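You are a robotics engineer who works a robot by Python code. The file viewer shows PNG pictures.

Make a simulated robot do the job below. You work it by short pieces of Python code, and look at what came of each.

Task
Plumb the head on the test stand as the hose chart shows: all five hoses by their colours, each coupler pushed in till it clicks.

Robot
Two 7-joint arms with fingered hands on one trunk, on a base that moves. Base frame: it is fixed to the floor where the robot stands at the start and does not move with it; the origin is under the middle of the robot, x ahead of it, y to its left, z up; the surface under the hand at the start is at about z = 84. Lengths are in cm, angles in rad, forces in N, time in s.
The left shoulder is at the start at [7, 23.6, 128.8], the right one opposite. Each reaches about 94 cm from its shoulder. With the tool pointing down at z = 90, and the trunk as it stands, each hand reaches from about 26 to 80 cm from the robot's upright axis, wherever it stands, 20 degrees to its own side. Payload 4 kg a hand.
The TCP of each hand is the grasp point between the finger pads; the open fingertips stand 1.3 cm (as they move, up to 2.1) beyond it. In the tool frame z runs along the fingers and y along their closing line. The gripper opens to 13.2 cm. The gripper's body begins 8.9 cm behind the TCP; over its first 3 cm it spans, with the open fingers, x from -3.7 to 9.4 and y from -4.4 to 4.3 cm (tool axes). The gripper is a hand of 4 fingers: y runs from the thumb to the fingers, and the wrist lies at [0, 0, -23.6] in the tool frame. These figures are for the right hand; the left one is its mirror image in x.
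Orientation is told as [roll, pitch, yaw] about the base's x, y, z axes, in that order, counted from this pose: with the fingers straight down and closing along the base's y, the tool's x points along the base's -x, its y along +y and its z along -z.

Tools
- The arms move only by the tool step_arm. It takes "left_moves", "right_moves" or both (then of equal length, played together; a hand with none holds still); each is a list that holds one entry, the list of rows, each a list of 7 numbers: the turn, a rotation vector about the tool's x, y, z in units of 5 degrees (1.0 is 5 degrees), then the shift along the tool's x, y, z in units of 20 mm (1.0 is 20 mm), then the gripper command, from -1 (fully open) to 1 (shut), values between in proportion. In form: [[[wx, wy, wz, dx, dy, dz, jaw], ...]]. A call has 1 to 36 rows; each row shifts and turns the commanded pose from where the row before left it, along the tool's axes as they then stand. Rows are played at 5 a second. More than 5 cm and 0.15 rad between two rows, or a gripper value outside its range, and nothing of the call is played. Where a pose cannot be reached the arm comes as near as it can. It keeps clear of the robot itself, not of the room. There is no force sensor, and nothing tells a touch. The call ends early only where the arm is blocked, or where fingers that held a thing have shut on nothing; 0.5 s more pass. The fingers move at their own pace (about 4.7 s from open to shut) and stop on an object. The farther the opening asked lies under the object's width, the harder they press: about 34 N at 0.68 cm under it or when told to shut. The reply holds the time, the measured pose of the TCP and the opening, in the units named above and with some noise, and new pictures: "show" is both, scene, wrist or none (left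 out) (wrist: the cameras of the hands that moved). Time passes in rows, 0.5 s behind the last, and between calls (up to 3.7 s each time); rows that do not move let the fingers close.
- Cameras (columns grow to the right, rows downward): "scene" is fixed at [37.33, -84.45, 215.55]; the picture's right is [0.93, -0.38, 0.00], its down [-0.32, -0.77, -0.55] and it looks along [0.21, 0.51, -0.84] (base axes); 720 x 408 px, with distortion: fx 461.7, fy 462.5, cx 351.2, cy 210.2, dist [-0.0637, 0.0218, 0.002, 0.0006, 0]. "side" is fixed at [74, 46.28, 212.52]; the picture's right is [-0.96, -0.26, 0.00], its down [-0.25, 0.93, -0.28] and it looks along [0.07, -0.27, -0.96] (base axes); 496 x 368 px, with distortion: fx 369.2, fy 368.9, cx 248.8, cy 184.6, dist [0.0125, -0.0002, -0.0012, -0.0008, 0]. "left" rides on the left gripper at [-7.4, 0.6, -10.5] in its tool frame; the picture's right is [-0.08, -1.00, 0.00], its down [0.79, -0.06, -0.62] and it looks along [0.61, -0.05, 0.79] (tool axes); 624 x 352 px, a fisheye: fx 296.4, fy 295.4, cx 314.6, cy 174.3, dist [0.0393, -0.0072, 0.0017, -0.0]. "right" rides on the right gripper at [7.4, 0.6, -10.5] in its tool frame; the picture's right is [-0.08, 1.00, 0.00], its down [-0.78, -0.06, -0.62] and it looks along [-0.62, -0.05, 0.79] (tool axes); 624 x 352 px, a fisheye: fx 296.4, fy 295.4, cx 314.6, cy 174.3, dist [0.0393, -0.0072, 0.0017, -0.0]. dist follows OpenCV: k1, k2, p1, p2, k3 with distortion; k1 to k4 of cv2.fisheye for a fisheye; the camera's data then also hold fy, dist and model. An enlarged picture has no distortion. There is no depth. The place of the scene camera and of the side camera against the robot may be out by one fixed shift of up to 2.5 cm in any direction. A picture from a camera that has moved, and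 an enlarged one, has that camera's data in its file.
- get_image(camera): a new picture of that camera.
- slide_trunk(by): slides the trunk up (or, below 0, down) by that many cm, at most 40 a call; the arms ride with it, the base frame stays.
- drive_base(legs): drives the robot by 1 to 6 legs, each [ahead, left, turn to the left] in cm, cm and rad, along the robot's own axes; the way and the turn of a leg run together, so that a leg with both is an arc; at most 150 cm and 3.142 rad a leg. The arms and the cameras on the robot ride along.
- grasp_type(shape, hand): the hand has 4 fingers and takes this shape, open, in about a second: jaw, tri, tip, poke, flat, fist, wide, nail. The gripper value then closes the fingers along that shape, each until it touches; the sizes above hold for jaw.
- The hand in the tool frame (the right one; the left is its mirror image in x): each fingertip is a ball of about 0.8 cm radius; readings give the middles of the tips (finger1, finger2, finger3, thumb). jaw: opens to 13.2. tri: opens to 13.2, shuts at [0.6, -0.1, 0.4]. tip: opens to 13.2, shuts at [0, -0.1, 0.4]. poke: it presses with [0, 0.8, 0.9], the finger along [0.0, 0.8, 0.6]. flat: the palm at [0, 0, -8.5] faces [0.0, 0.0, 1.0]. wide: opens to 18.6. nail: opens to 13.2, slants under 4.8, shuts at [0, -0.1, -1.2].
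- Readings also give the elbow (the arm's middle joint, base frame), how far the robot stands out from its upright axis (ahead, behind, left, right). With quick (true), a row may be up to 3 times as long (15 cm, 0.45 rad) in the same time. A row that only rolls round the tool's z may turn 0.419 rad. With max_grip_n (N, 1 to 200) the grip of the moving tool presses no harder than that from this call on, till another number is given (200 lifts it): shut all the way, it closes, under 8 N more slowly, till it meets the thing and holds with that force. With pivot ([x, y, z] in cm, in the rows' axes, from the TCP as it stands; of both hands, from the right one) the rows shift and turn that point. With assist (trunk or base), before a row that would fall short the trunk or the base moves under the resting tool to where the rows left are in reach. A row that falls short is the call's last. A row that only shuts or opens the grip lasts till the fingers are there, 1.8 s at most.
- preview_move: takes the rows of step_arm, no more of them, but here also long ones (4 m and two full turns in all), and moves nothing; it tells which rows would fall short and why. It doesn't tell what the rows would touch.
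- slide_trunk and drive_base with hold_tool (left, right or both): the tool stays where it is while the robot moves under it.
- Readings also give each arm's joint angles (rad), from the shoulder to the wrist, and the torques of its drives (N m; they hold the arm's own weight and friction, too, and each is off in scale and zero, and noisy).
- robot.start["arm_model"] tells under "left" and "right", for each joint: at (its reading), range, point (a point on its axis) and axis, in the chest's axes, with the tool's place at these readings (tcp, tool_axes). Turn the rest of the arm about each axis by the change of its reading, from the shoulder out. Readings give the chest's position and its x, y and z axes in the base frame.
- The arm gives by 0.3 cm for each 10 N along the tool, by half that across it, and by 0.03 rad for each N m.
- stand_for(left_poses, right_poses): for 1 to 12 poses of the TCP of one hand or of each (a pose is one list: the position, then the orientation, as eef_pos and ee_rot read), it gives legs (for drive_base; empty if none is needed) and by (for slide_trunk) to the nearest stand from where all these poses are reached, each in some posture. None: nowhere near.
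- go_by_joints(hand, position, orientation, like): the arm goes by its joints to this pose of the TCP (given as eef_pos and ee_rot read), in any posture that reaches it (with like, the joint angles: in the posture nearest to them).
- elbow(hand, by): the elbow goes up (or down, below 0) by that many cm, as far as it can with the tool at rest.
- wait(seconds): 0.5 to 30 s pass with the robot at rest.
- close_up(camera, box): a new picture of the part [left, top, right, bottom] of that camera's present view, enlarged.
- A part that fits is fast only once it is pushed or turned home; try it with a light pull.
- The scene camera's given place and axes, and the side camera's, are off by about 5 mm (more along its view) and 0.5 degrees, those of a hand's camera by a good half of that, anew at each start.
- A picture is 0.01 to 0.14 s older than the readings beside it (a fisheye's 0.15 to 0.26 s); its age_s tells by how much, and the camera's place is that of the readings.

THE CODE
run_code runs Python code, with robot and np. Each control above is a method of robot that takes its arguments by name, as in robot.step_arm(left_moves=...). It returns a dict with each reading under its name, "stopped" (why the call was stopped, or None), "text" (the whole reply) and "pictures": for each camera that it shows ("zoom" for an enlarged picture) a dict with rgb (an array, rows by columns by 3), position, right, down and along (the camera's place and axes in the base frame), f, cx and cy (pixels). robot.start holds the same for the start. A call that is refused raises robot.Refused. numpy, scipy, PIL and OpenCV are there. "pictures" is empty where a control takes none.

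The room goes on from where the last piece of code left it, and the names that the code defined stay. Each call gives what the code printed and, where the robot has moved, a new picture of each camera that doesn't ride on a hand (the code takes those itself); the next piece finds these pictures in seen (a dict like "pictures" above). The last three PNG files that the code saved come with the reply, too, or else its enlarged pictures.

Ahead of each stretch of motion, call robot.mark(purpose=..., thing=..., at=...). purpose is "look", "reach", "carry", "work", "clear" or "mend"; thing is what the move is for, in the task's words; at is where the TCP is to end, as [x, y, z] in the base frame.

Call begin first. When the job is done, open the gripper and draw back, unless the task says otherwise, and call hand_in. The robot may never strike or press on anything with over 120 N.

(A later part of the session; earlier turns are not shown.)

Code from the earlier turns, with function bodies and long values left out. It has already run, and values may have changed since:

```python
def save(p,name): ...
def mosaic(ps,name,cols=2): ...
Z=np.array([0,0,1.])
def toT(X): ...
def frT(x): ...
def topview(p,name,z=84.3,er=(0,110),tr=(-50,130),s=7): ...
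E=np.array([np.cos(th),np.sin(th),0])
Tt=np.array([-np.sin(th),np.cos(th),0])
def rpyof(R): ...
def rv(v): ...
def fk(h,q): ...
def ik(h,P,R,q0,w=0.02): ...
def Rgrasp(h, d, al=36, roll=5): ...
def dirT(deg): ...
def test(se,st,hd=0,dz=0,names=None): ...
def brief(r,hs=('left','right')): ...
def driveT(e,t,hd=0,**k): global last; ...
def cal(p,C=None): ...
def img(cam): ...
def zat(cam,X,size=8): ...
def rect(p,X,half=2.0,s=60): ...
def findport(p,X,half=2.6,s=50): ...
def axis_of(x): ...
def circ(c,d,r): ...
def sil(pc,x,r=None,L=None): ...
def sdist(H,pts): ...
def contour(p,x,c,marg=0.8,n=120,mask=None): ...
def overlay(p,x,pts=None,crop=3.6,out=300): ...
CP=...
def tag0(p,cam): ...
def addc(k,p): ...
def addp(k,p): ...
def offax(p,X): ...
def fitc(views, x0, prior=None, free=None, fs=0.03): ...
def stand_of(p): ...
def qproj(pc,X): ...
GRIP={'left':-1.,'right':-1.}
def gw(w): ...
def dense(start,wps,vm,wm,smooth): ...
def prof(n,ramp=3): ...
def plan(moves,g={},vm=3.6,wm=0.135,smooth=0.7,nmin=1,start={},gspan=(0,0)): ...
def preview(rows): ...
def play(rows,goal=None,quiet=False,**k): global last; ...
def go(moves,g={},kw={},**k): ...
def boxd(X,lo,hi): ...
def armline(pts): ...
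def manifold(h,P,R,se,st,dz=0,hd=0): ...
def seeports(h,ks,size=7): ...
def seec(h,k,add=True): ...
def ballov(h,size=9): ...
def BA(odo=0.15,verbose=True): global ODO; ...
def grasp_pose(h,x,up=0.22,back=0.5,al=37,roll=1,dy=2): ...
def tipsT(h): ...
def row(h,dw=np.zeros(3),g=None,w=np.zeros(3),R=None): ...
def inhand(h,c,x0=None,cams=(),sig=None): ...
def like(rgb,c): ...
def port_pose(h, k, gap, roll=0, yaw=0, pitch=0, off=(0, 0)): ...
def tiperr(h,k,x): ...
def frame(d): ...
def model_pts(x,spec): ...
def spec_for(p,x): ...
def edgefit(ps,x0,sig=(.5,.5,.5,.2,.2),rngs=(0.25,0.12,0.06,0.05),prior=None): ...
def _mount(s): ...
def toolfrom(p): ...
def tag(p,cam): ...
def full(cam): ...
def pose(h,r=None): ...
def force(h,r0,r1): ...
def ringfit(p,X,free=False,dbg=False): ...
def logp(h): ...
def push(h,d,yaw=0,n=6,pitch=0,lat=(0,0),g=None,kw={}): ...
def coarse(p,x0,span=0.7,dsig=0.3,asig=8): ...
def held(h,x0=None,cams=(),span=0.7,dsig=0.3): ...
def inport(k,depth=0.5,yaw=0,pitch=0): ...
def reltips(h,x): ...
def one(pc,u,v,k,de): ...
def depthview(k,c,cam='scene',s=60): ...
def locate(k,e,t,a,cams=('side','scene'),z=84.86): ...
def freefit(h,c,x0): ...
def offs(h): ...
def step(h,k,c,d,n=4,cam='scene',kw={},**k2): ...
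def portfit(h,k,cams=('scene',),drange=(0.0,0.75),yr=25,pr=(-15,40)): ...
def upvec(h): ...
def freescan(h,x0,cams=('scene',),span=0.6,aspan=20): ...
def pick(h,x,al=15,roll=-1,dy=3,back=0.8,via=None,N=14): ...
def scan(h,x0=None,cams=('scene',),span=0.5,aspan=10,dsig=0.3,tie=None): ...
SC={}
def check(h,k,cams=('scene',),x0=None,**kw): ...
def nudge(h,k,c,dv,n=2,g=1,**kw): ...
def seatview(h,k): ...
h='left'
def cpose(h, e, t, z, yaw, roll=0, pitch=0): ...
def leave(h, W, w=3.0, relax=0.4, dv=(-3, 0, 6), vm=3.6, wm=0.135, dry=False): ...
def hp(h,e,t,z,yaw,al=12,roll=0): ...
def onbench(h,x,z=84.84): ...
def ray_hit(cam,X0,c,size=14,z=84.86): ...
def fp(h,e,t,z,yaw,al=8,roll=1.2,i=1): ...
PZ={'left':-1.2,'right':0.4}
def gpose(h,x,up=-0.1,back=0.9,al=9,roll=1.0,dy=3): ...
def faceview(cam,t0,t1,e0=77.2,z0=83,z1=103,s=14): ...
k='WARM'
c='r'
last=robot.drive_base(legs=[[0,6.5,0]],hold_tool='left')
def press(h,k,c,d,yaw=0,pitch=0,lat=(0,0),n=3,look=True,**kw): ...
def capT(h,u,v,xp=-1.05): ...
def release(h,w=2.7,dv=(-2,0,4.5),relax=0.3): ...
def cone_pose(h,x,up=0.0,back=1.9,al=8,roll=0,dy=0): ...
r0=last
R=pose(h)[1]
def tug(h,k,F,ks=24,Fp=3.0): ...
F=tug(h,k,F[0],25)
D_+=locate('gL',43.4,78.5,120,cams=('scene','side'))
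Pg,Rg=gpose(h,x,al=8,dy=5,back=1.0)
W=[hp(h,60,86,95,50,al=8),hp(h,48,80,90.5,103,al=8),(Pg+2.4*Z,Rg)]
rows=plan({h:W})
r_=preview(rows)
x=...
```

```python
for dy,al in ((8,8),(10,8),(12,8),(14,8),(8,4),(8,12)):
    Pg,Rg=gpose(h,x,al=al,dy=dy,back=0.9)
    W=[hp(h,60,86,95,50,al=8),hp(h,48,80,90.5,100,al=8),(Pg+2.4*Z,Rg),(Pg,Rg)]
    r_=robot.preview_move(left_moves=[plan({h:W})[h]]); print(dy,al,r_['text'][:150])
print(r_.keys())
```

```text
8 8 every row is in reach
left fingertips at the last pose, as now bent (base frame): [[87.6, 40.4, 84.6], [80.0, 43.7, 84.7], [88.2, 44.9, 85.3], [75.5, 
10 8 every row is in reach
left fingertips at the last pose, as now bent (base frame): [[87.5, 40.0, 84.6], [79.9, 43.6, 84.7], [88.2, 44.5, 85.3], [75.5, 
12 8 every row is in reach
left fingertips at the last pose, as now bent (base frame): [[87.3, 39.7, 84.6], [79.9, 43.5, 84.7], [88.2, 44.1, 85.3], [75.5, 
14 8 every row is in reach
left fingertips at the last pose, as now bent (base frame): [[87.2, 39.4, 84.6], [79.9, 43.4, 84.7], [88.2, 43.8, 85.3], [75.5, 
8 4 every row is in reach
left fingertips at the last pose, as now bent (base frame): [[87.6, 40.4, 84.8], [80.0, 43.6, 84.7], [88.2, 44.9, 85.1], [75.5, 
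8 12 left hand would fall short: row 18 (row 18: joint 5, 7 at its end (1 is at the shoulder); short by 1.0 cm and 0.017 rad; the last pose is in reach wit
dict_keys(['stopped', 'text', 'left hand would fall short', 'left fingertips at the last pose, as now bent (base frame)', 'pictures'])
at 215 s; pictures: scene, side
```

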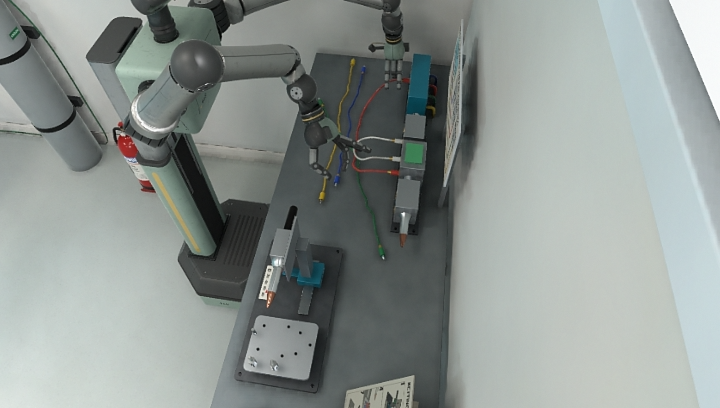

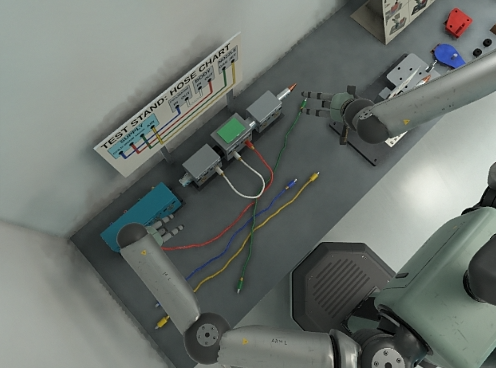

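```python
Pg,Rg=gpose(h,x,al=6.5,dy=9,back=0.95)
W=[hp(h,60,86,95,50,al=8),hp(h,48,80,90.5,100,al=7),(Pg+2.4*Z,Rg)]
robot.mark(purpose='reach',thing='green hose, left coupler',at=[float(v) for v in Pg])
go({h:W}); print(last['stands out'])
x,ims=scan(h,x,cams=(),span=0.6); print(tipsT(h)); x=onbench(h,x)
mosaic(ims,'m.png',2); save(img(h),'l.png')
```

```text
t 220.1 stopped None base [  4.62  44.18 128.22] 0.23
  left T [44.04 77.8  86.08] w 2.8 q [ 1.66  1.04 -2.07  2.11 -1.29 -0.21  3.01] elb [ 31.53  96.1  128.44] 
    tau [13.49 -1.79  7.15  0.86 -0.1  -0.14  0.43] tips [0.03, 2.25, -1.06] [0.01, -2.36, -1.25]
  err left [ 0.17 -0.13  0.11] [-0.2  0.1 -0.1]
[64.6, 28.8, 60.1, 37.5]
scan [43.51 78.5  84.87] [121.87   1.6 ] score 2.57 in tool [ 0.78 -0.3   1.3 ] [ 0.98 -0.16  0.08]
[[54.45 79.42 87.21]
 [46.22 78.54 87.17]
 [52.68 83.74 87.66]
 [41.98 76.72 87.29]]
on bench [43.5  78.53 84.84] 121.86753009545191
m.png tile 420 420
at 220 s; pictures: scene, side, m.png, l.png
```

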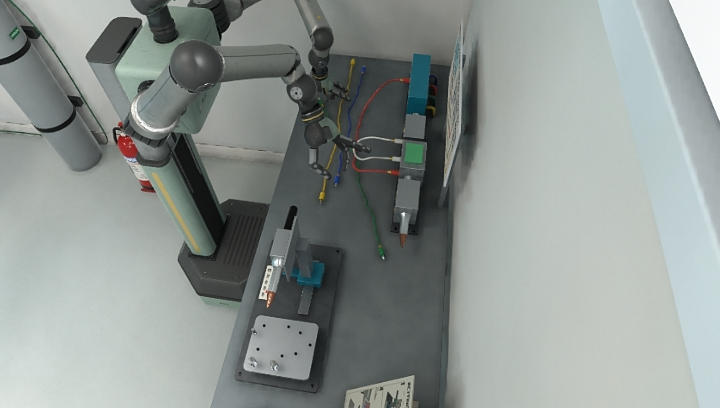

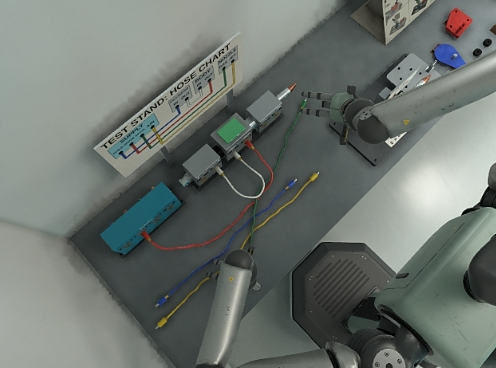

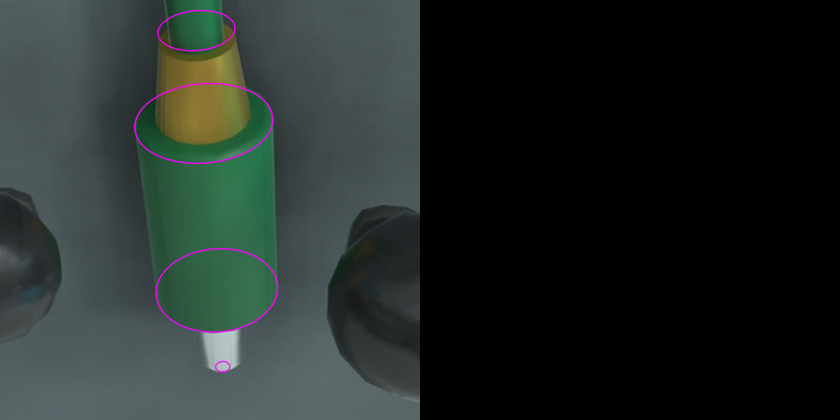

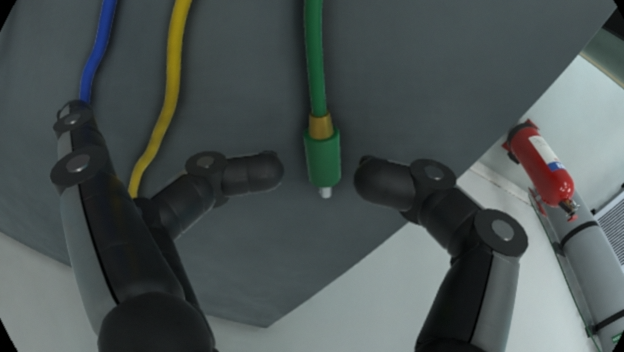

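```python
Pg,Rg=gpose(h,x,up=-0.14,al=6.5,dy=9,back=0.95)
r0=last
go({h:[(Pg,Rg)]},vm=1.0,nmin=4); print(force(h,r0,last)); print(tipsT(h))
x,ims=scan(h,x,cams=(),span=0.4); al_,ab_=offs(h); reltips(h,x)
if SC[h]>2.2 and ab_<0.2 and -1.15<al_<-0.6:
    play({h:[row(h,g=1)]},max_grip_n=16); print(force(h,r0,last))
    x,im=scan(h,x,cams=(),span=0.5); offs(h); reltips(h,x); ims+=im
mosaic(ims,'m.png',2)
```

```text
t 221.8 stopped None base [  4.62  44.19 128.32] 0.23
  left T [43.99 77.8  83.64] w 2.85 q [ 1.59  1.03 -2.08  2.07 -1.24 -0.26  2.99] elb [ 31.92  96.4  127.19] 
    tau [12.64 -0.71  5.97  1.09  0.62 -0.07  0.38] tips [0.03, 2.11, -1.1] [0.01, -2.36, -1.25]
  err left [-0.04 -0.17  0.11] [-0.17 -0.2   0.32]
[ 0.57 -0.83 -4.89]
[[54.32 79.47 84.8 ]
 [45.97 78.47 84.75]
 [52.51 83.78 85.25]
 [41.88 76.67 84.81]]
scan [43.47 78.39 84.8 ] [121.9    1.47] score 2.4 in tool [ 0.95 -0.22 -1.09] [ 0.99 -0.15  0.08]
pinch along -0.93 above 0.01
tips rel (along,left,up) finger [-1.26 -2.16 -0.02] thumb [-0.61  2.26  0.03]
t 223.5 stopped None base [  4.62  44.18 128.31] 0.23
  left T [44.27 77.75 83.71] w 1.15 q [ 1.59  1.03 -2.08  2.08 -1.23 -0.28  3.  ] elb [ 31.92  96.4  127.19] 
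    tau [10.87 -0.24  4.24  2.14 -0.04  0.84  0.38] tips [0.01, 1.07, -1.13] [0.01, -1.7, -1.41]
[-3.65 -0.84 -4.86]
scan [43.57 78.47 85.01] [120.07   1.81] score 2.41 in tool [ 1.   -0.34 -1.19] [ 0.99 -0.12  0.07]
pinch along -0.99 above 0.01
tips rel (along,left,up) finger [-1.14 -1.29 -0.08] thumb [-0.84  1.48  0.09]
m.png tile 420 420
at 223 s; pictures: scene, side, m.png
```

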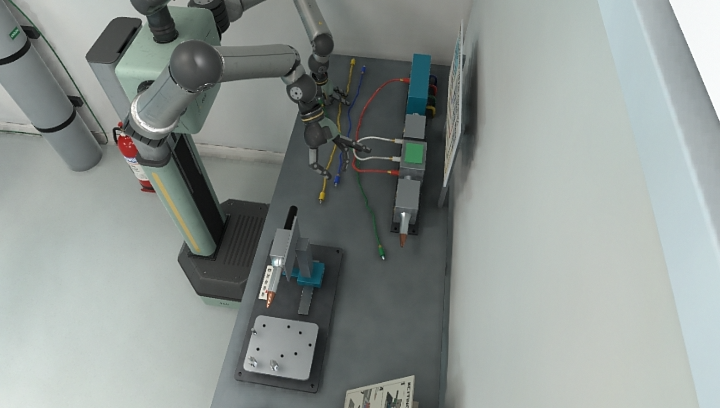

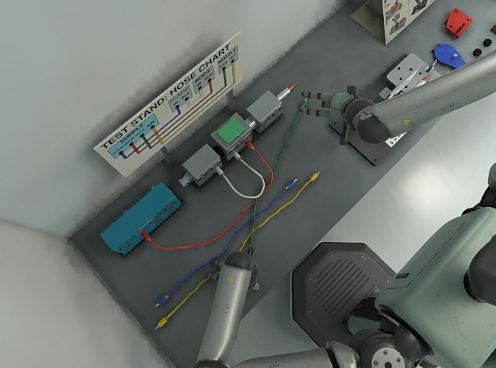

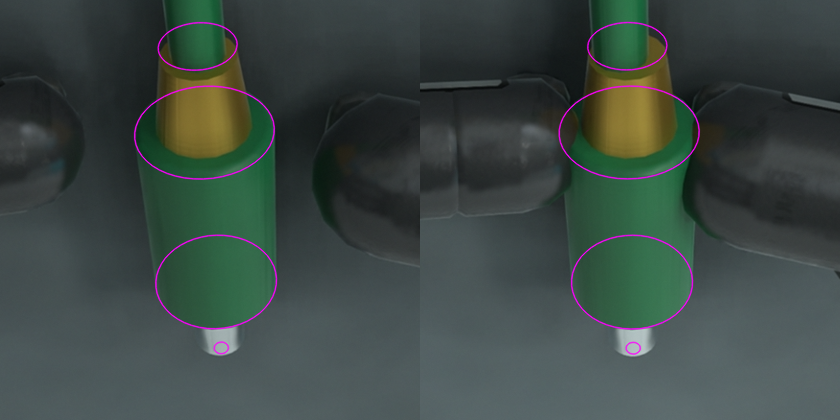

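```python
k='ARGON'; c='g'; RL=-10
P,R=pose(h)
W=[(P+3*Z,R),cpose(h,50,80.5,92.5,92,0),cpose(h,60,83,94.3,48,-3),cpose(h,67.5,84.1,93,14,-8),port_pose(h,k,3.0,RL,yaw=-2,off=(0,0.8)),port_pose(h,k,1.1,RL,yaw=0.5,off=(0,0.1))]
rows=plan({h:W},{h:1},vm=2.8,wm=0.125); r_=preview(rows)
if 'every row' in r_['text']:
    robot.mark(purpose='carry',thing='green hose coupler to ARGON',at=[float(v) for v in W[-1][0]])
    play(rows,{h:W[-1]},max_grip_n=22); print(last[h+'_fingertips'])
    x,OFF,e,ims=check(h,k,cams=('scene',),span=0.6,aspan=20)
    mosaic(ims,'m.png',3); save(img('left'),'l.png')
```

```text
21 rows: every row is in reach
left fingertips at the last pose, as now bent (base frame): [[97.4, 28.6, 87.7], [104.5, 33.9, 89.6], [101.0, 25.7, 87.9], [106.2, 36.1, 90.3]]
t 229.0 stopped None base [  4.62  44.18 128.37] 0.23
  left T [72.4  84.13 88.45] w 0.91 q [ 1.64  0.52 -2.14  0.92 -1.18  0.18  0.32] elb [ 43.09  82.87 128.66] 
    tau [23.63 -1.35  5.11 -3.36  0.11 -0.12  0.31] tips [0.02, 1.1, -1.11] [-0.04, -1.63, -1.34]
  err left [-0.23  0.21 -0.9 ] [-0.14  0.76  0.05]
[[-2.27, 8.43, 0.25], [0.02, 1.1, -1.11], [2.38, 8.73, 0.0], [-0.04, -1.63, -1.34]]
scan [73.35 84.41 89.53] [-0.85  0.72] score 2.29 in tool [ 1.12 -0.28 -0.97] [ 0.99 -0.11  0.05]
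ring off [ 0.06 -0.01] TIP-PORT [-1.19  0.09 -1.  ] idle front -2.82
pinch along -1.14 above 0.2
m.png tile 420 420
at 229 s; pictures: scene, side, m.png, l.png
```

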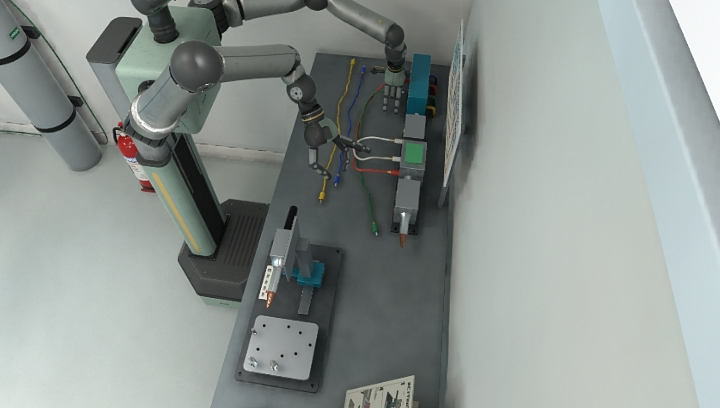

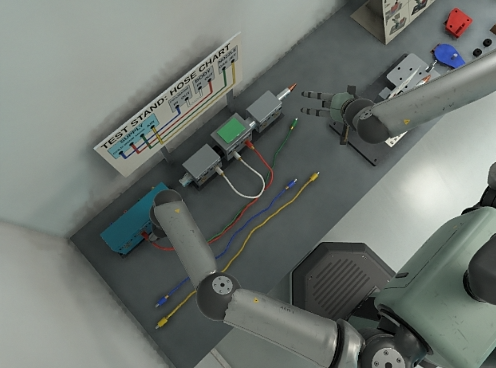

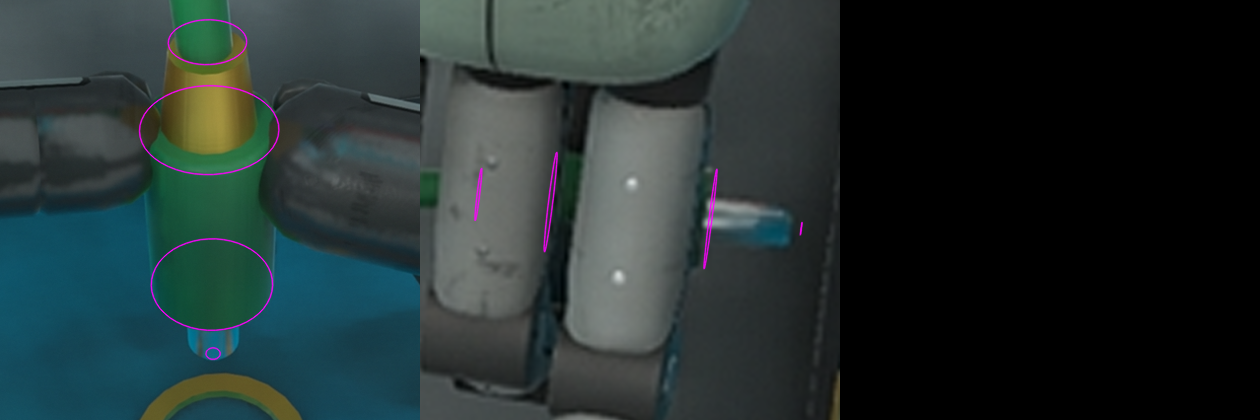

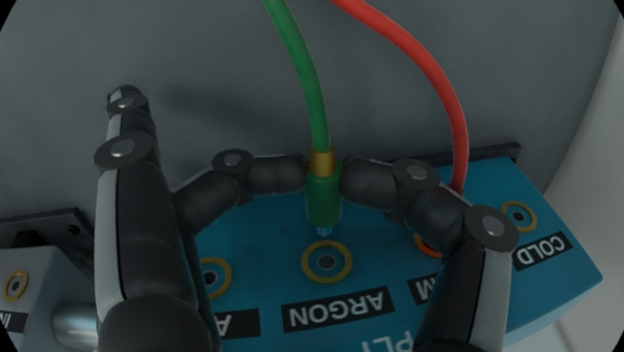

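```python
robot.mark(purpose='work',thing='push green coupler into ARGON',at=[float(v) for v in port_pose(h,k,-1.2,RL,yaw=1)[0]])
r0=last; D_=[]
x,e,F=nudge(h,k,c,[1.0,-0.08,1.0],n=3)
r0=last
mosaic(D_,'m.png',2)
```

```text
t 230.2 F [-0.33  0.62  1.04] w 0.9 [0.02, 1.1, -1.11] [-0.04, -1.63, -1.34]
scan [74.46 84.18 90.61] [-0.69  0.47] score 2.43 in tool [ 1.07 -0.28 -1.  ] [ 0.99 -0.11  0.05]
ring off [-0.    0.01] TIP-PORT [-0.08 -0.08  0.05] idle front -1.66
pinch along -1.08 above 0.17
m.png tile 420 420
at 230 s; pictures: scene, side, m.png
```

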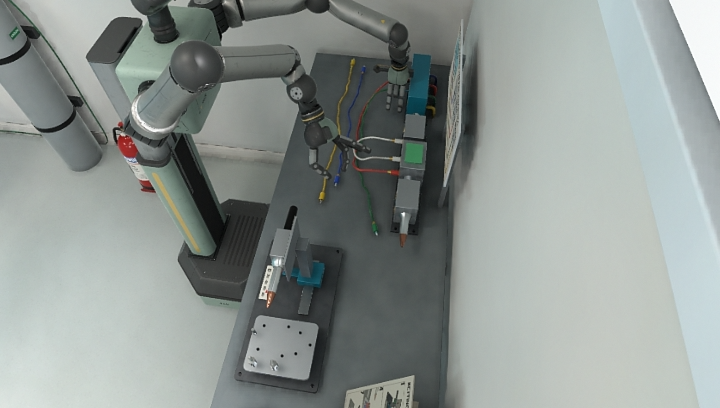

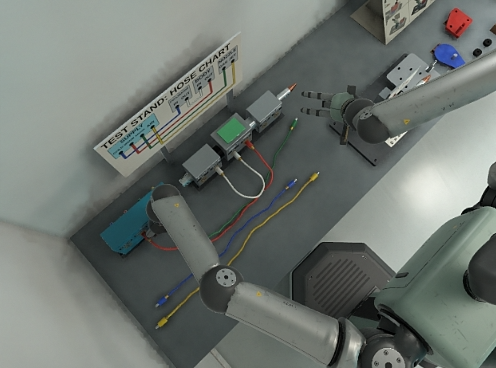

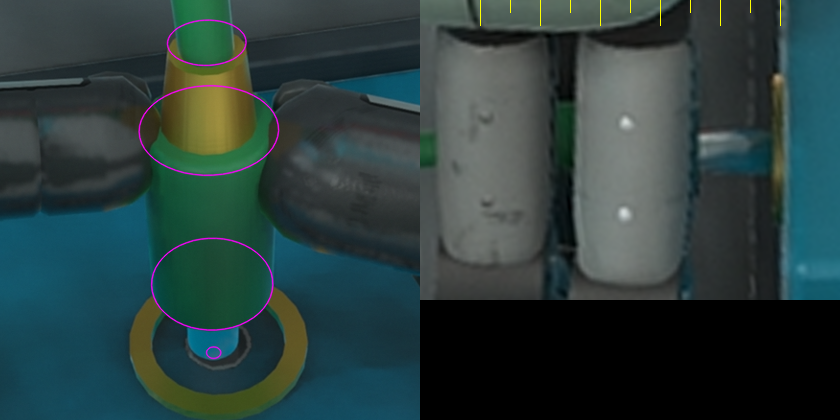

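```python
D_=[]
x,e,F=press(h,k,c,0.65,lat=(0.08,-0.1),n=3)
mosaic(D_,'m.png',2)
```

```text
t 231.4 F [2.52 0.44 2.11] w 0.9 [0.02, 1.1, -1.11] [-0.04, -1.63, -1.34]
scan [74.85 84.25 90.51] [-1.5   0.63] score 2.56 in tool [ 1.01 -0.25 -1.07] [ 0.99 -0.11  0.04]
ring off [-0.04 -0.04] TIP-PORT [ 0.32 -0.    0.01] idle front -1.25
pinch along -1.01 above 0.11
m.png tile 420 420
at 231 s; pictures: scene, side, m.png
```

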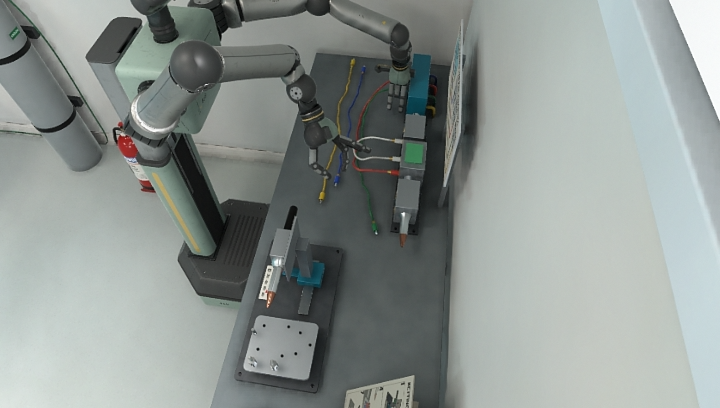

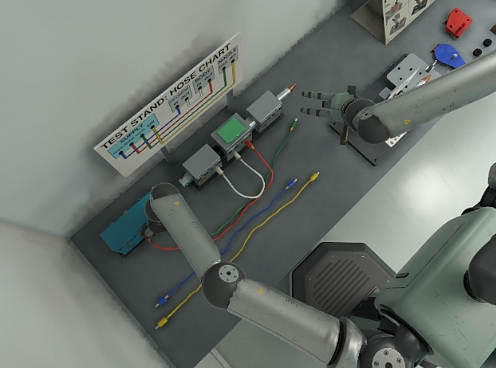

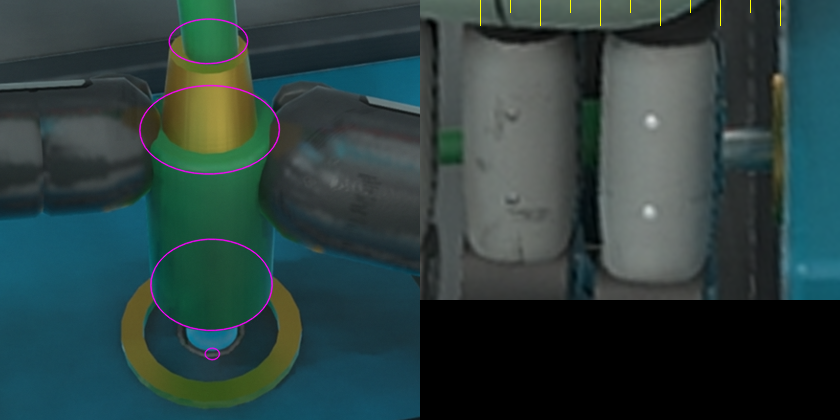

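```python
D_=[]
x,e,F=press(h,k,c,1.7,yaw=1.0,lat=(-0.06,-0.02),n=5,max_grip_n=28)
D_.append(seatview(h,k))
mosaic(D_,'m.png',3)
```

```text
t 232.9 F [20.75  1.5   1.13] w 0.91 [0.03, 1.15, -1.02] [0.02, -1.56, -1.34]
scan [76.03 84.2  90.46] [-1.73  4.06] score 2.45 in tool [ 1.01 -0.22 -1.07] [ 0.99 -0.12 -0.02]
ring off [-0.09  0.01] TIP-PORT [ 1.49 -0.01  0.07] idle front -0.08
pinch along -0.98 above 0.13
m.png tile 420 420
at 233 s; pictures: scene, side, m.png
```

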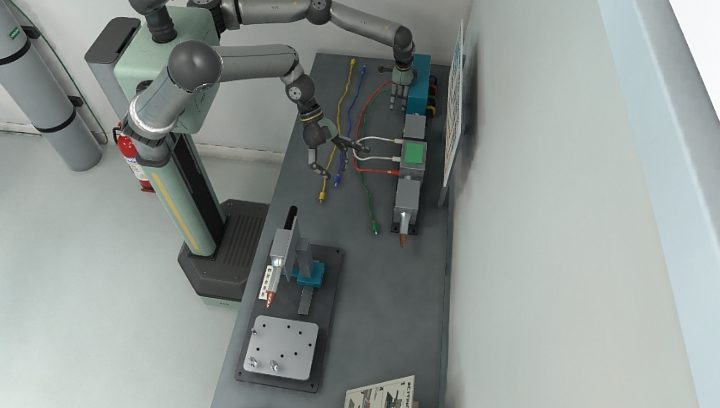

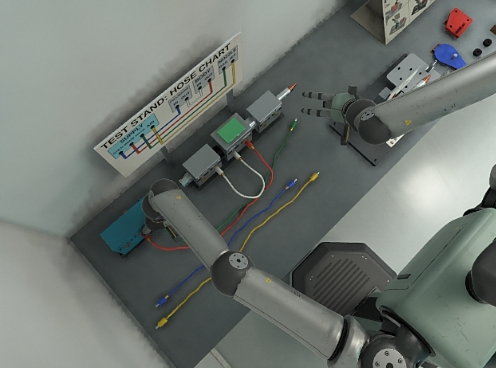

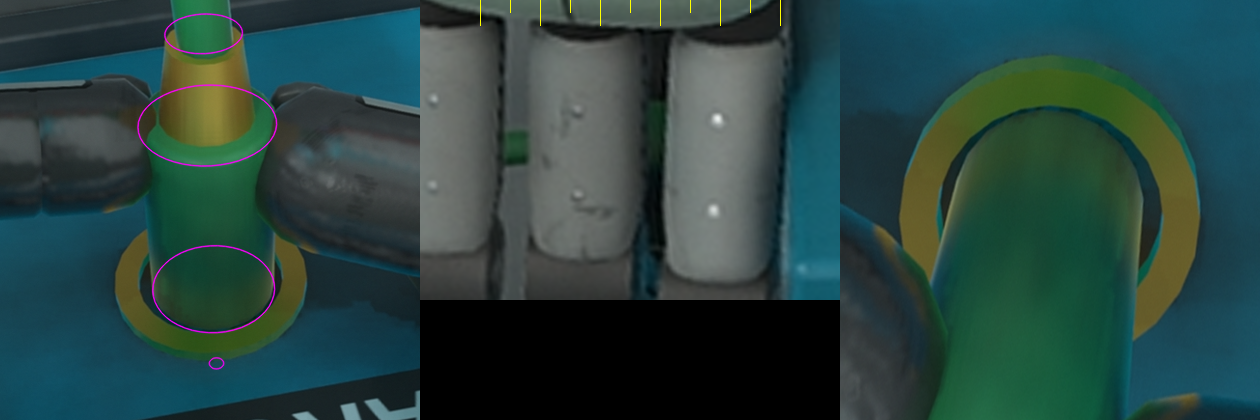

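```python
F=tug(h,k,F[0],22); D_=[seatview(h,k)]
robot.mark(purpose='clear',thing='green coupler in ARGON',at=[float(v) for v in pose(h)[0]+frT([-3,-1,6])])
release(h,w=2.4,dv=(-3,-1,6),relax=max(0.0,-F[0]/22))
D_+=[seatview(h,k),depthview(k,c),depthview('WARM','r')]
q=ray_hit('side',frT([73,22,85]),'g'); print(q)
D_+=locate('gR',q[0],q[1],-70)
mosaic(D_,'m.png',3)
topview(cal(zat('side',frT([63,60,85]),120)),'c.png',z=84.6,er=(35,90),tr=(5,115),s=11)
```

```text
tug [-3.73 -1.31  1.62]
t 236.7 stopped None base [  4.62  44.18 128.21] 0.23
  left T [71.61 83.36 95.69] w 2.57 q [ 1.78  0.56 -2.13  1.05 -1.29  0.2   0.33] elb [ 41.99  84.19 133.13] 
    tau [23.74 -2.61  6.14 -3.33 -0.05 -0.1   0.33] tips [0.0, 2.08, -1.08] [0.04, -2.17, -1.14]
scene sleeve front -0.23 rear -2.7
scene sleeve front -0.18 rear -2.77
[71.8  24.42 84.86]
gR [71.68 24.71 84.92] [-69.69  -0.02] 34.7
m.png tile 420 420
at 237 s; pictures: scene, side, m.png, c.png
```

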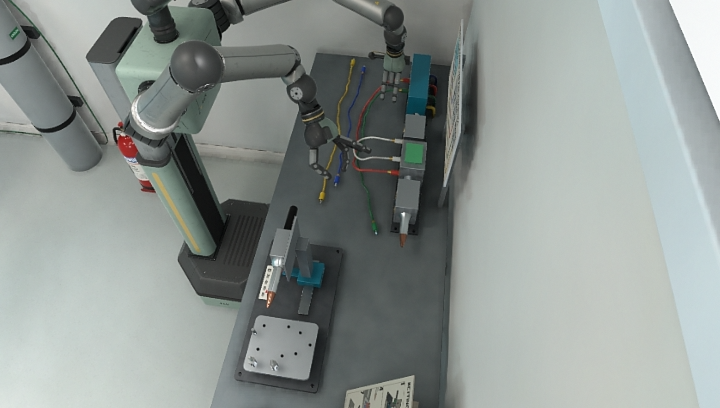

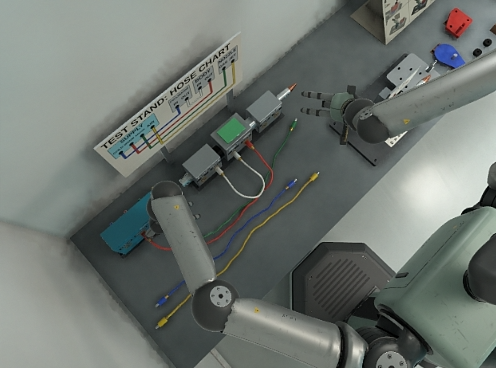

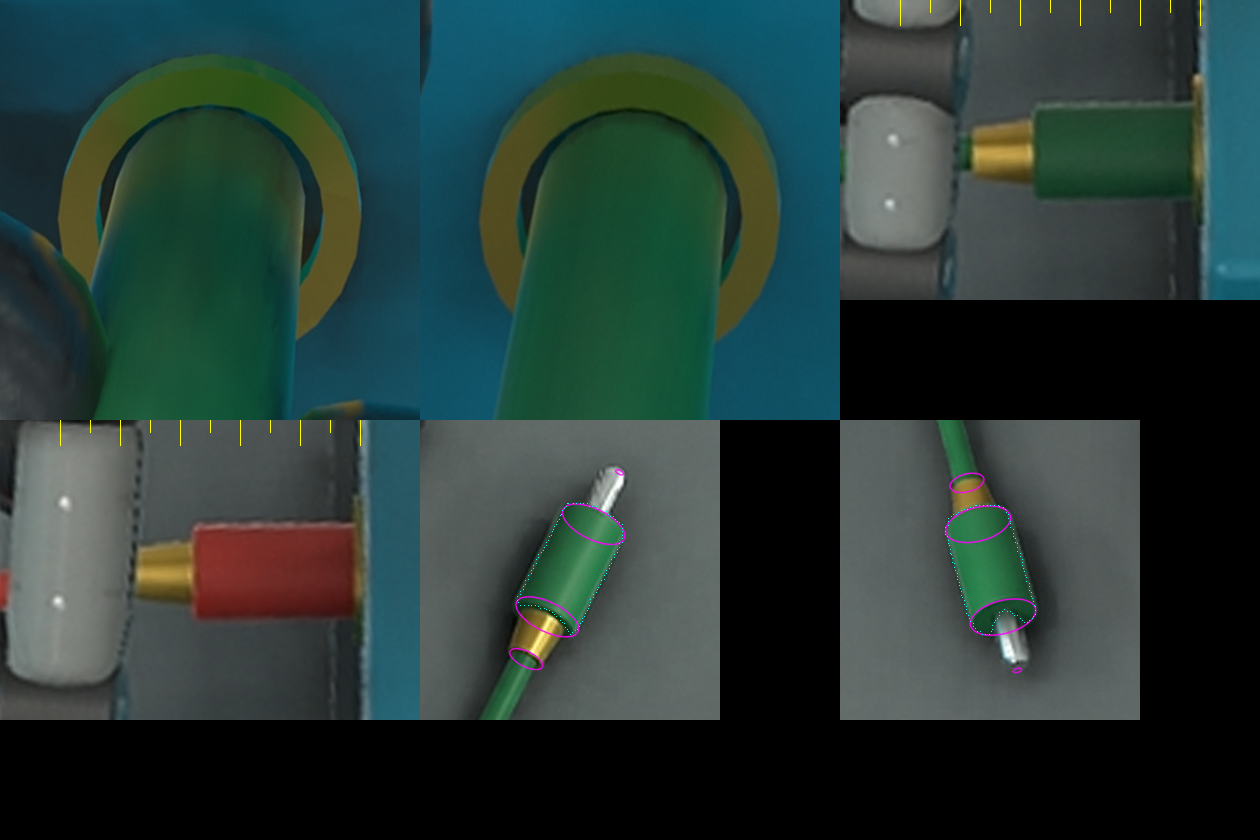

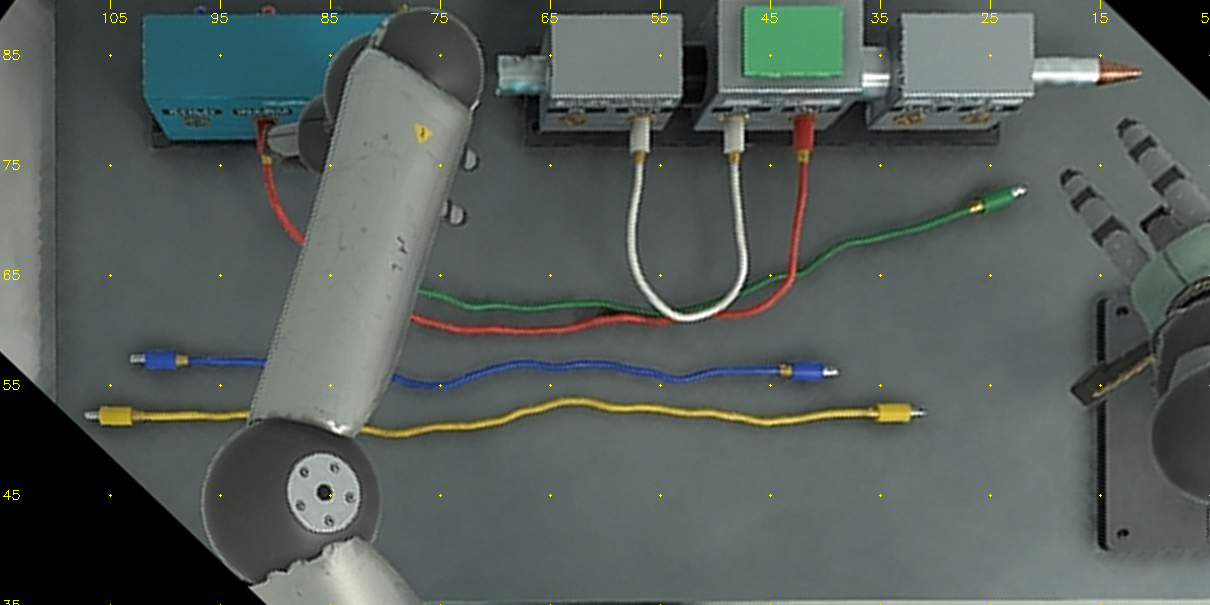

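```python
h='right'; PZ[h]=-1.2
robot.mark(purpose='reach',thing='green hose, right coupler',at=[float(v) for v in frT([65,24,83.7])])
last=robot.grasp_type(shape='nail',hand=h); GRIP[h]=-1
W=[hp(h,68,23.2,101,-15,al=20,roll=3),hp(h,73.0,23.3,91,1,al=14,roll=3.5),hp(h,73.4,23.3,87.3,2,al=14,roll=3.5)]
rows=plan({h:W},{h:gw(3.6)},vm=3.2); r_=preview(rows)
if 'every row' in r_['text']:
    play(rows,{h:W[-1]}); print(last[h+'_fingertips']); print(tipsT(h))
    x,ims=scan(h,CP['gR'],cams=('scene',),span=0.6); x=onbench(h,x)
    mosaic(ims,'m.png',2); save(img(h),'l.png'); save(zat('scene',frT([73,26,94]),22),'s.png')
```

```text
13 rows: every row is in reach
right fingertips at the last pose, as now bent (base frame): [[77.5, -7.9, 88.6], [78.5, -11.7, 87.3], [81.4, -10.1, 89.7], [71.3, -24.5, 86.4]]
t 241.4 stopped None base [  4.62  44.18 128.43] 0.23
  right T [73.32 23.02 87.37] w 3.54 q [ 1.7   0.48 -2.19  1.3  -0.84  0.1   0.87] elb [ 43.97   7.15 130.7 ] 
    tau [23.71  0.23  6.68 -3.03  0.62 -0.09  0.32] tips [0.01, 2.6, -1.05] [0.02, -2.82, -1.35]
  err right [-0.03 -0.27  0.14] [ 0.03  0.08 -0.15]
[[2.37, 10.15, -1.19], [0.01, 2.6, -1.05], [-2.31, 10.29, -1.27], [0.02, -2.82, -1.35]]
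[[70.46 33.04 88.65]
 [73.03 25.55 88.62]
 [74.98 33.25 89.86]
 [73.12 20.12 88.57]]
scan [71.37 24.62 85.33] [-71.06   4.7 ] score 2.03 in tool [2.42 1.52 1.68] [-0.32 -0.95 -0.07]
on bench [71.73 24.72 84.84] -71.06422122007729
m.png tile 420 420
at 241 s; pictures: scene, side, m.png, l.png, s.png
```

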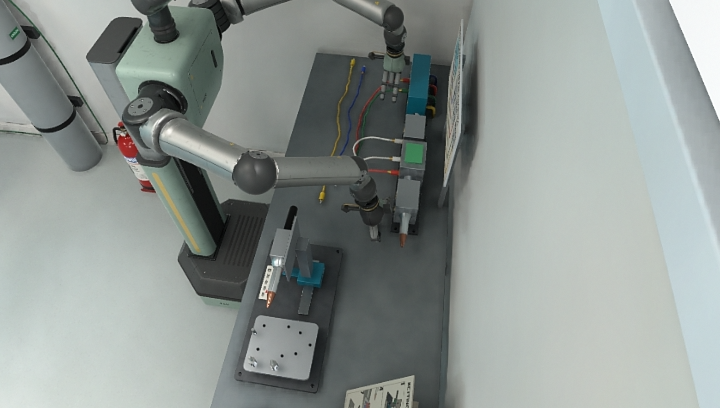

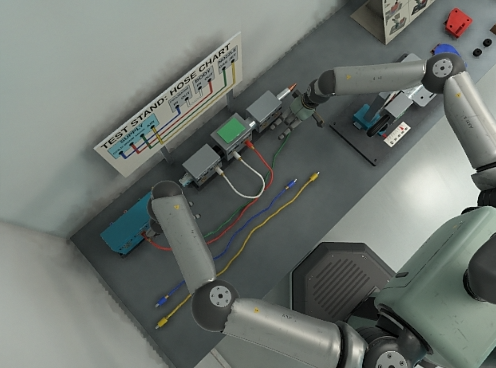

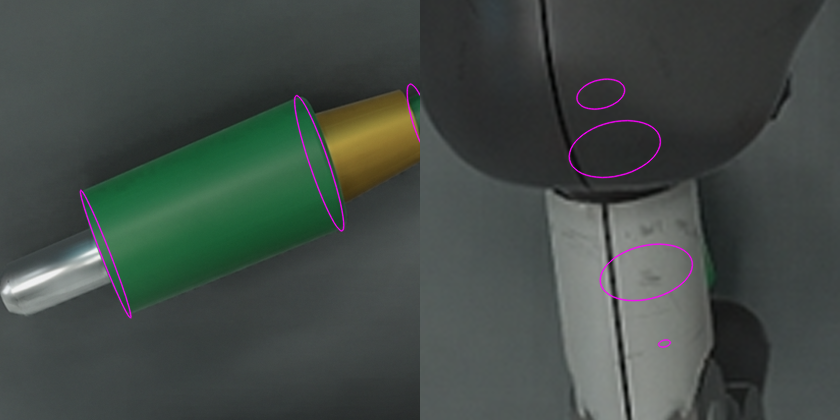

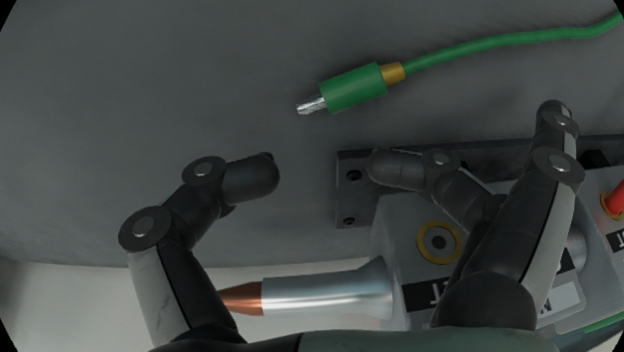

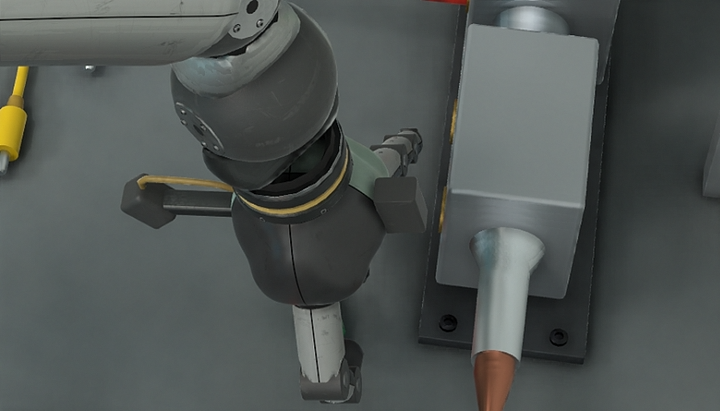

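```python
W=[fp(h,73.5,25.9,86.6,2,14,3.5),fp(h,73.5,25.9,85.3,2,14,3.5),fp(h,72.0,25.4,85.25,-8,12,2.8),fp(h,69.5,24.7,85.2,-30,10,2),fp(h,66.7,24.1,85.2,-78,8,1.2)]
for p_,r_ in W: print(toT(p_+np.array(last[h+'_fingertips'])@r_.T).round(1).tolist())
rows=plan({h:W},vm=1.2,wm=0.125,smooth=0.4); r_=preview(rows); r0=last
if 'every row' in r_['text']:
    play(rows,{h:W[-1]}); print(force(h,r0,last)); print(tipsT(h))
    q=ray_hit(h,frT([65.3,23.3,85]),'g',size=10); print(q)
    ims=locate('gR',q[0],q[1],-87,cams=(h,))
    x,im=scan(h,CP['gR'],cams=('side',)); ims+=im; offs(h); reltips(h,x)
    mosaic(ims,'m.png',3); save(img(h),'l.png')
```

```text
[[70.9, 33.4, 86.6], [73.5, 25.9, 86.6], [75.4, 33.6, 87.8], [73.6, 20.5, 86.6]]
[[70.9, 33.4, 85.3], [73.5, 25.9, 85.3], [75.4, 33.6, 86.5], [73.6, 20.5, 85.3]]
[[70.7, 33.2, 85.3], [72.0, 25.4, 85.2], [75.3, 32.7, 86.3], [71.2, 20.0, 85.3]]
[[71.2, 32.4, 85.2], [69.5, 24.7, 85.2], [75.3, 30.2, 86.1], [66.7, 20.0, 85.3]]
[[73.6, 28.0, 85.2], [66.7, 24.1, 85.2], [74.7, 23.5, 85.9], [61.4, 23.0, 85.4]]
17 rows: every row is in reach
right fingertips at the last pose, as now bent (base frame): [[77.6, -14.0, 85.1], [69.6, -13.7, 85.1], [76.2, -18.3, 85.8], [64.5, -11.9, 85.2]]
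t 245.2 stopped None base [  4.62  44.18 128.15] 0.23
  right T [64.29 23.51 84.11] w 3.58 q [ 1.53  0.44 -1.93  1.36 -1.27 -0.08  2.3 ] elb [ 44.53   8.5  125.78] 
    tau [22.23  0.85  7.12 -1.34 -0.05 -0.09  0.31] tips [0.01, 2.6, -1.05] [0.02, -2.82, -1.35]
  err right [ 0.12  0.16 -0.03] [-0.37 -0.04 -0.07]
[-2.44 -0.5   0.3 ]
[[73.72 28.13 85.11]
 [66.82 24.26 85.16]
 [74.8  23.64 85.88]
 [61.5  23.19 85.35]]
[65.24 23.95 84.86]
gR [65.27 24.24 84.84] [-90.3    0.03] 20.6
scan [65.27 24.37 84.91] [-92.     3.54] score 2.3 in tool [ 0.46  1.1  -0.89] [-0.97 -0.24  0.08]
pinch along 0.69 above 0.34
tips rel (along,left,up) finger [0.06 1.55 0.25] thumb [ 1.33 -3.73  0.35]
m.png tile 420 420
at 245 s; pictures: scene, side, m.png, l.png
```

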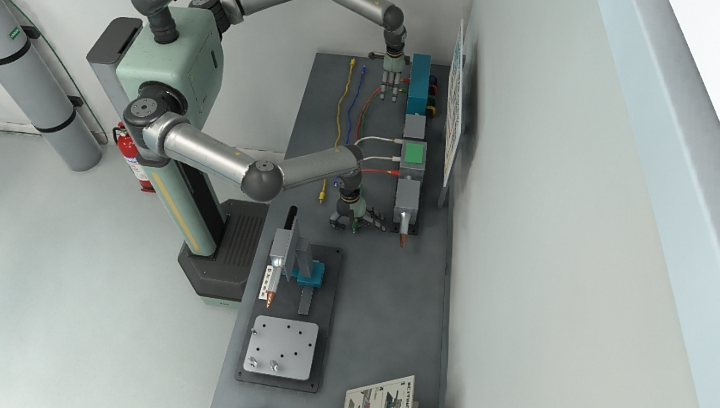

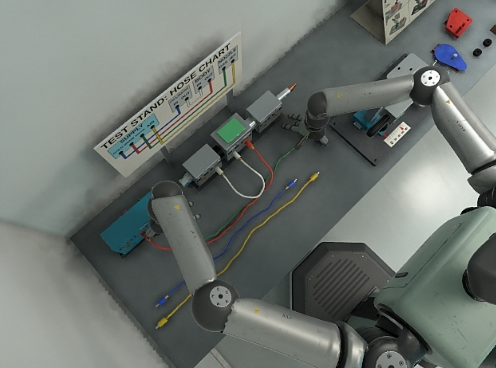

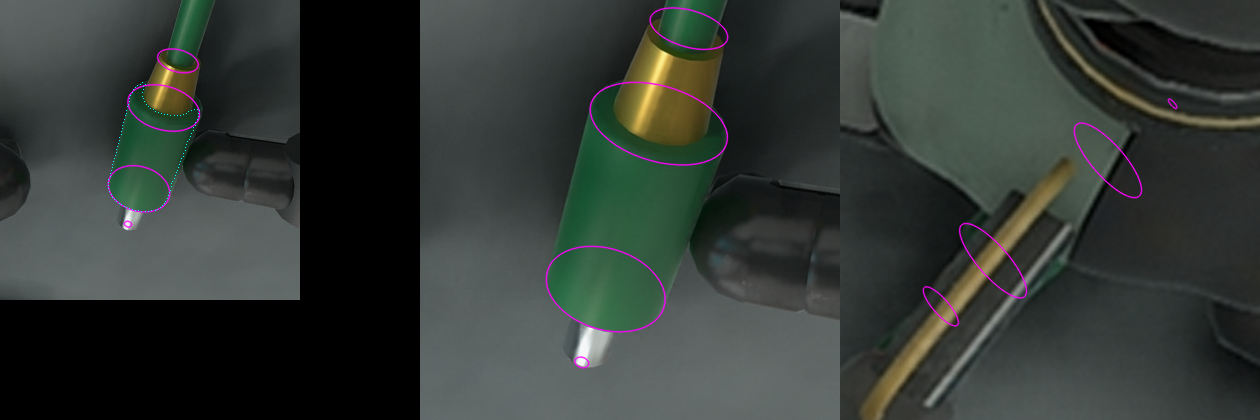

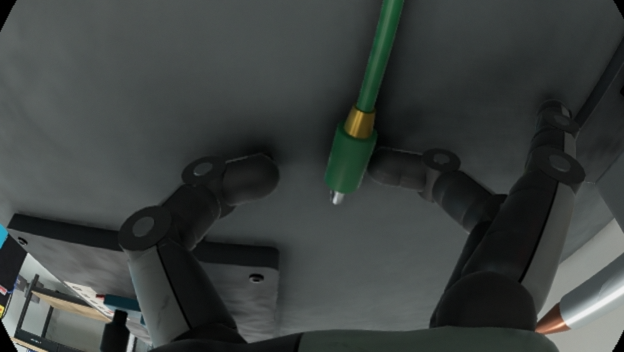

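```python
def settle(h,x,de=0.0,back=0.9,al=8,dy=5,roll=0.8,up=-0.1,via=0.4):
    global r0
    Pg,Rg=gpose(h,x,up=up,back=back,al=al,roll=roll,dy=dy); Pg=Pg+de*E; r0=last
    go({h:[(Pg+via*Z,Rg),(Pg,Rg)]},vm=1.0,wm=0.12,smooth=0.3); print(force(h,r0,last)); print(tipsT(h))
    x,ims=scan(h,x,cams=(),span=0.4); al_,ab_=offs(h); reltips(h,x)
    if SC[h]>2.1 and ab_<0.2 and -1.15<al_<-0.6:
        play({h:[row(h,g=1)]},max_grip_n=16); print(force(h,r0,last))
        x,im=scan(h,x,cams=(),span=0.5); offs(h); reltips(h,x); ims+=im
    CMD[h]=(Pg,Rg); return x,ims
CMD={}
x=onbench(h,x); x[3]=np.radians(-91.5)
x,ims=settle(h,x,de=-0.3)
mosaic(ims,'m.png',2)
```

```text
on bench [65.29 24.3  84.84] -92.00285712356558
t 246.7 stopped None base [  4.62  44.18 128.1 ] 0.17
  right T [65.1  24.92 83.76] w 3.63 q [ 1.5   0.38 -1.9   1.25 -1.3  -0.06  2.41] elb [ 45.11  10.46 124.79] 
    tau [20.34  0.74  5.45 -0.07  0.45  0.16  0.22] tips [0.01, 2.6, -1.05] [0.02, -2.82, -1.35]
  err right [-0.02  0.03  0.24] [ 0.06 -0.05  0.03]
[ 0.12  0.79 -4.65]
[[75.09 28.2  84.79]
 [67.7  25.38 84.87]
 [75.5  23.59 85.52]
 [62.28 25.1  85.08]]
scan [65.56 24.36 84.97] [-88.74   5.06] score 2.37 in tool [-0.89  0.41 -1.06] [-1.   -0.04  0.05]
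pinch along -0.89 above 0.09
tips rel (along,left,up) finger [-0.98  2.16 -0.02] thumb [-0.8  -3.26  0.18]
t 248.8 stopped None base [  4.62  44.18 128.09] 0.23
  right T [65.16 25.01 83.56] w 1.05 q [ 1.5   0.38 -1.9   1.26 -1.29 -0.07  2.41] elb [ 44.89  10.59 124.87] 
    tau [19.89  0.48  5.32 -0.45 -0.51  0.37  0.3 ] tips [0.02, 0.97, -1.13] [-0.02, -1.64, -1.48]
[-2.48 -0.21 -2.87]
scan [64.99 24.31 85.14] [-89.16   4.48] score 2.37 in tool [-0.88 -0.28 -1.18] [-1.   -0.04  0.06]
pinch along -0.88 above 0.07
tips rel (along,left,up) finger [-0.95  1.21 -0.06] thumb [-0.81 -1.41  0.21]
m.png tile 420 420
at 249 s; pictures: scene, side, m.png
```

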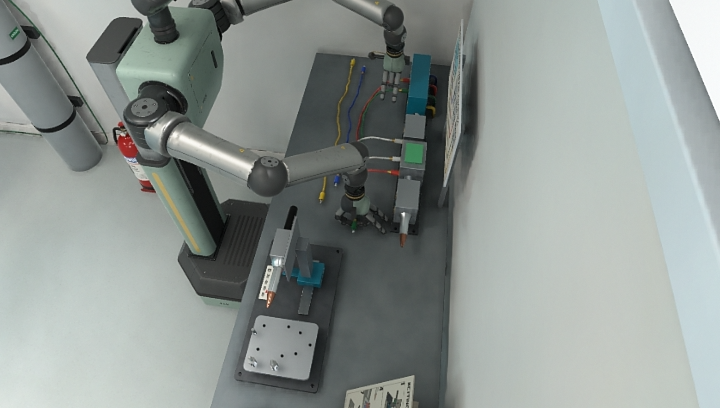

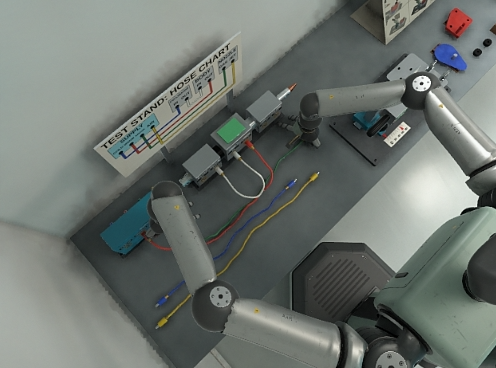

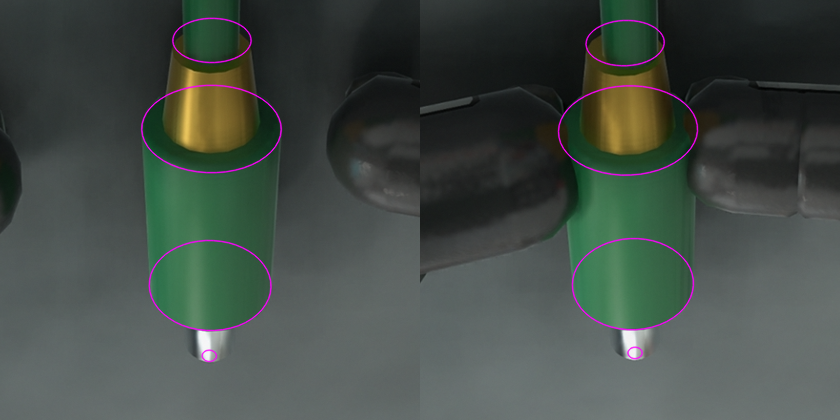

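```python
k='GAS'; c='g'; RL=21.5; CAMD='side'
P,R=CMD[h]
W=[(P+2.7*Z-0.2*E,R),cpose(h,65,27,90.5,-55,8),cpose(h,67,32.3,91.6,-18,18),port_pose(h,k,3.0,RL,yaw=-1,pitch=1,off=(0,0.6)),port_pose(h,k,1.1,RL,yaw=1,pitch=1,off=(0,0.1))]
rows=plan({h:W},{h:1},vm=2.6,wm=0.125,start={h:CMD[h]}); r_=preview(rows)
if 'every row' in r_['text']:
    robot.mark(purpose='carry',thing='green hose coupler to GAS',at=[float(v) for v in W[-1][0]])
    play(rows,{h:W[-1]},max_grip_n=22); print(last[h+'_fingertips']); print(tipsT(h))
    x,OFF,e,ims=check(h,k,cams=('side',),span=0.6,aspan=20)
    mosaic(ims,'m.png',3); save(img(h),'l.png'); save(zat('scene',frT([74,32,94]),22),'s.png')
```

```text
17 rows: every row is in reach
right fingertips at the last pose, as now bent (base frame): [[82.2, 1.7, 93.9], [80.5, -6.9, 90.9], [86.1, -0.9, 93.5], [79.3, -9.2, 90.2]]
t 252.7 stopped None base [  4.62  44.18 128.89] 0.23
  right T [72.66 35.   89.61] w 0.84 q [ 1.58  0.37 -1.98  1.1  -0.86  0.4   0.81] elb [ 45.23  10.68 128.09] 
    tau [24.29  1.23  6.87 -2.23  0.89  0.13  0.32] tips [0.04, 1.11, -0.97] [0.07, -1.76, -1.27]
  err right [ 0.07 -0.15  0.21] [ 0.22 -0.22  0.11]
[[2.3, 8.83, -0.07], [0.04, 1.11, -0.97], [-2.32, 7.77, 0.41], [0.07, -1.76, -1.27]]
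[[69.93 43.08 92.85]
 [72.67 35.68 91.04]
 [74.63 42.46 92.44]
 [72.83 32.91 90.26]]
scan [73.71 34.42 90.69] [0.23 3.33] score 2.43 in tool [-0.91 -0.26 -1.04] [-1.   -0.05  0.02]
ring off [-0.12  0.16] TIP-PORT [-1.   -0.01  0.14] idle front -1.89
pinch along -0.97 above 0.06
m.png tile 420 420
at 253 s; pictures: scene, side, m.png, l.png, s.png
```

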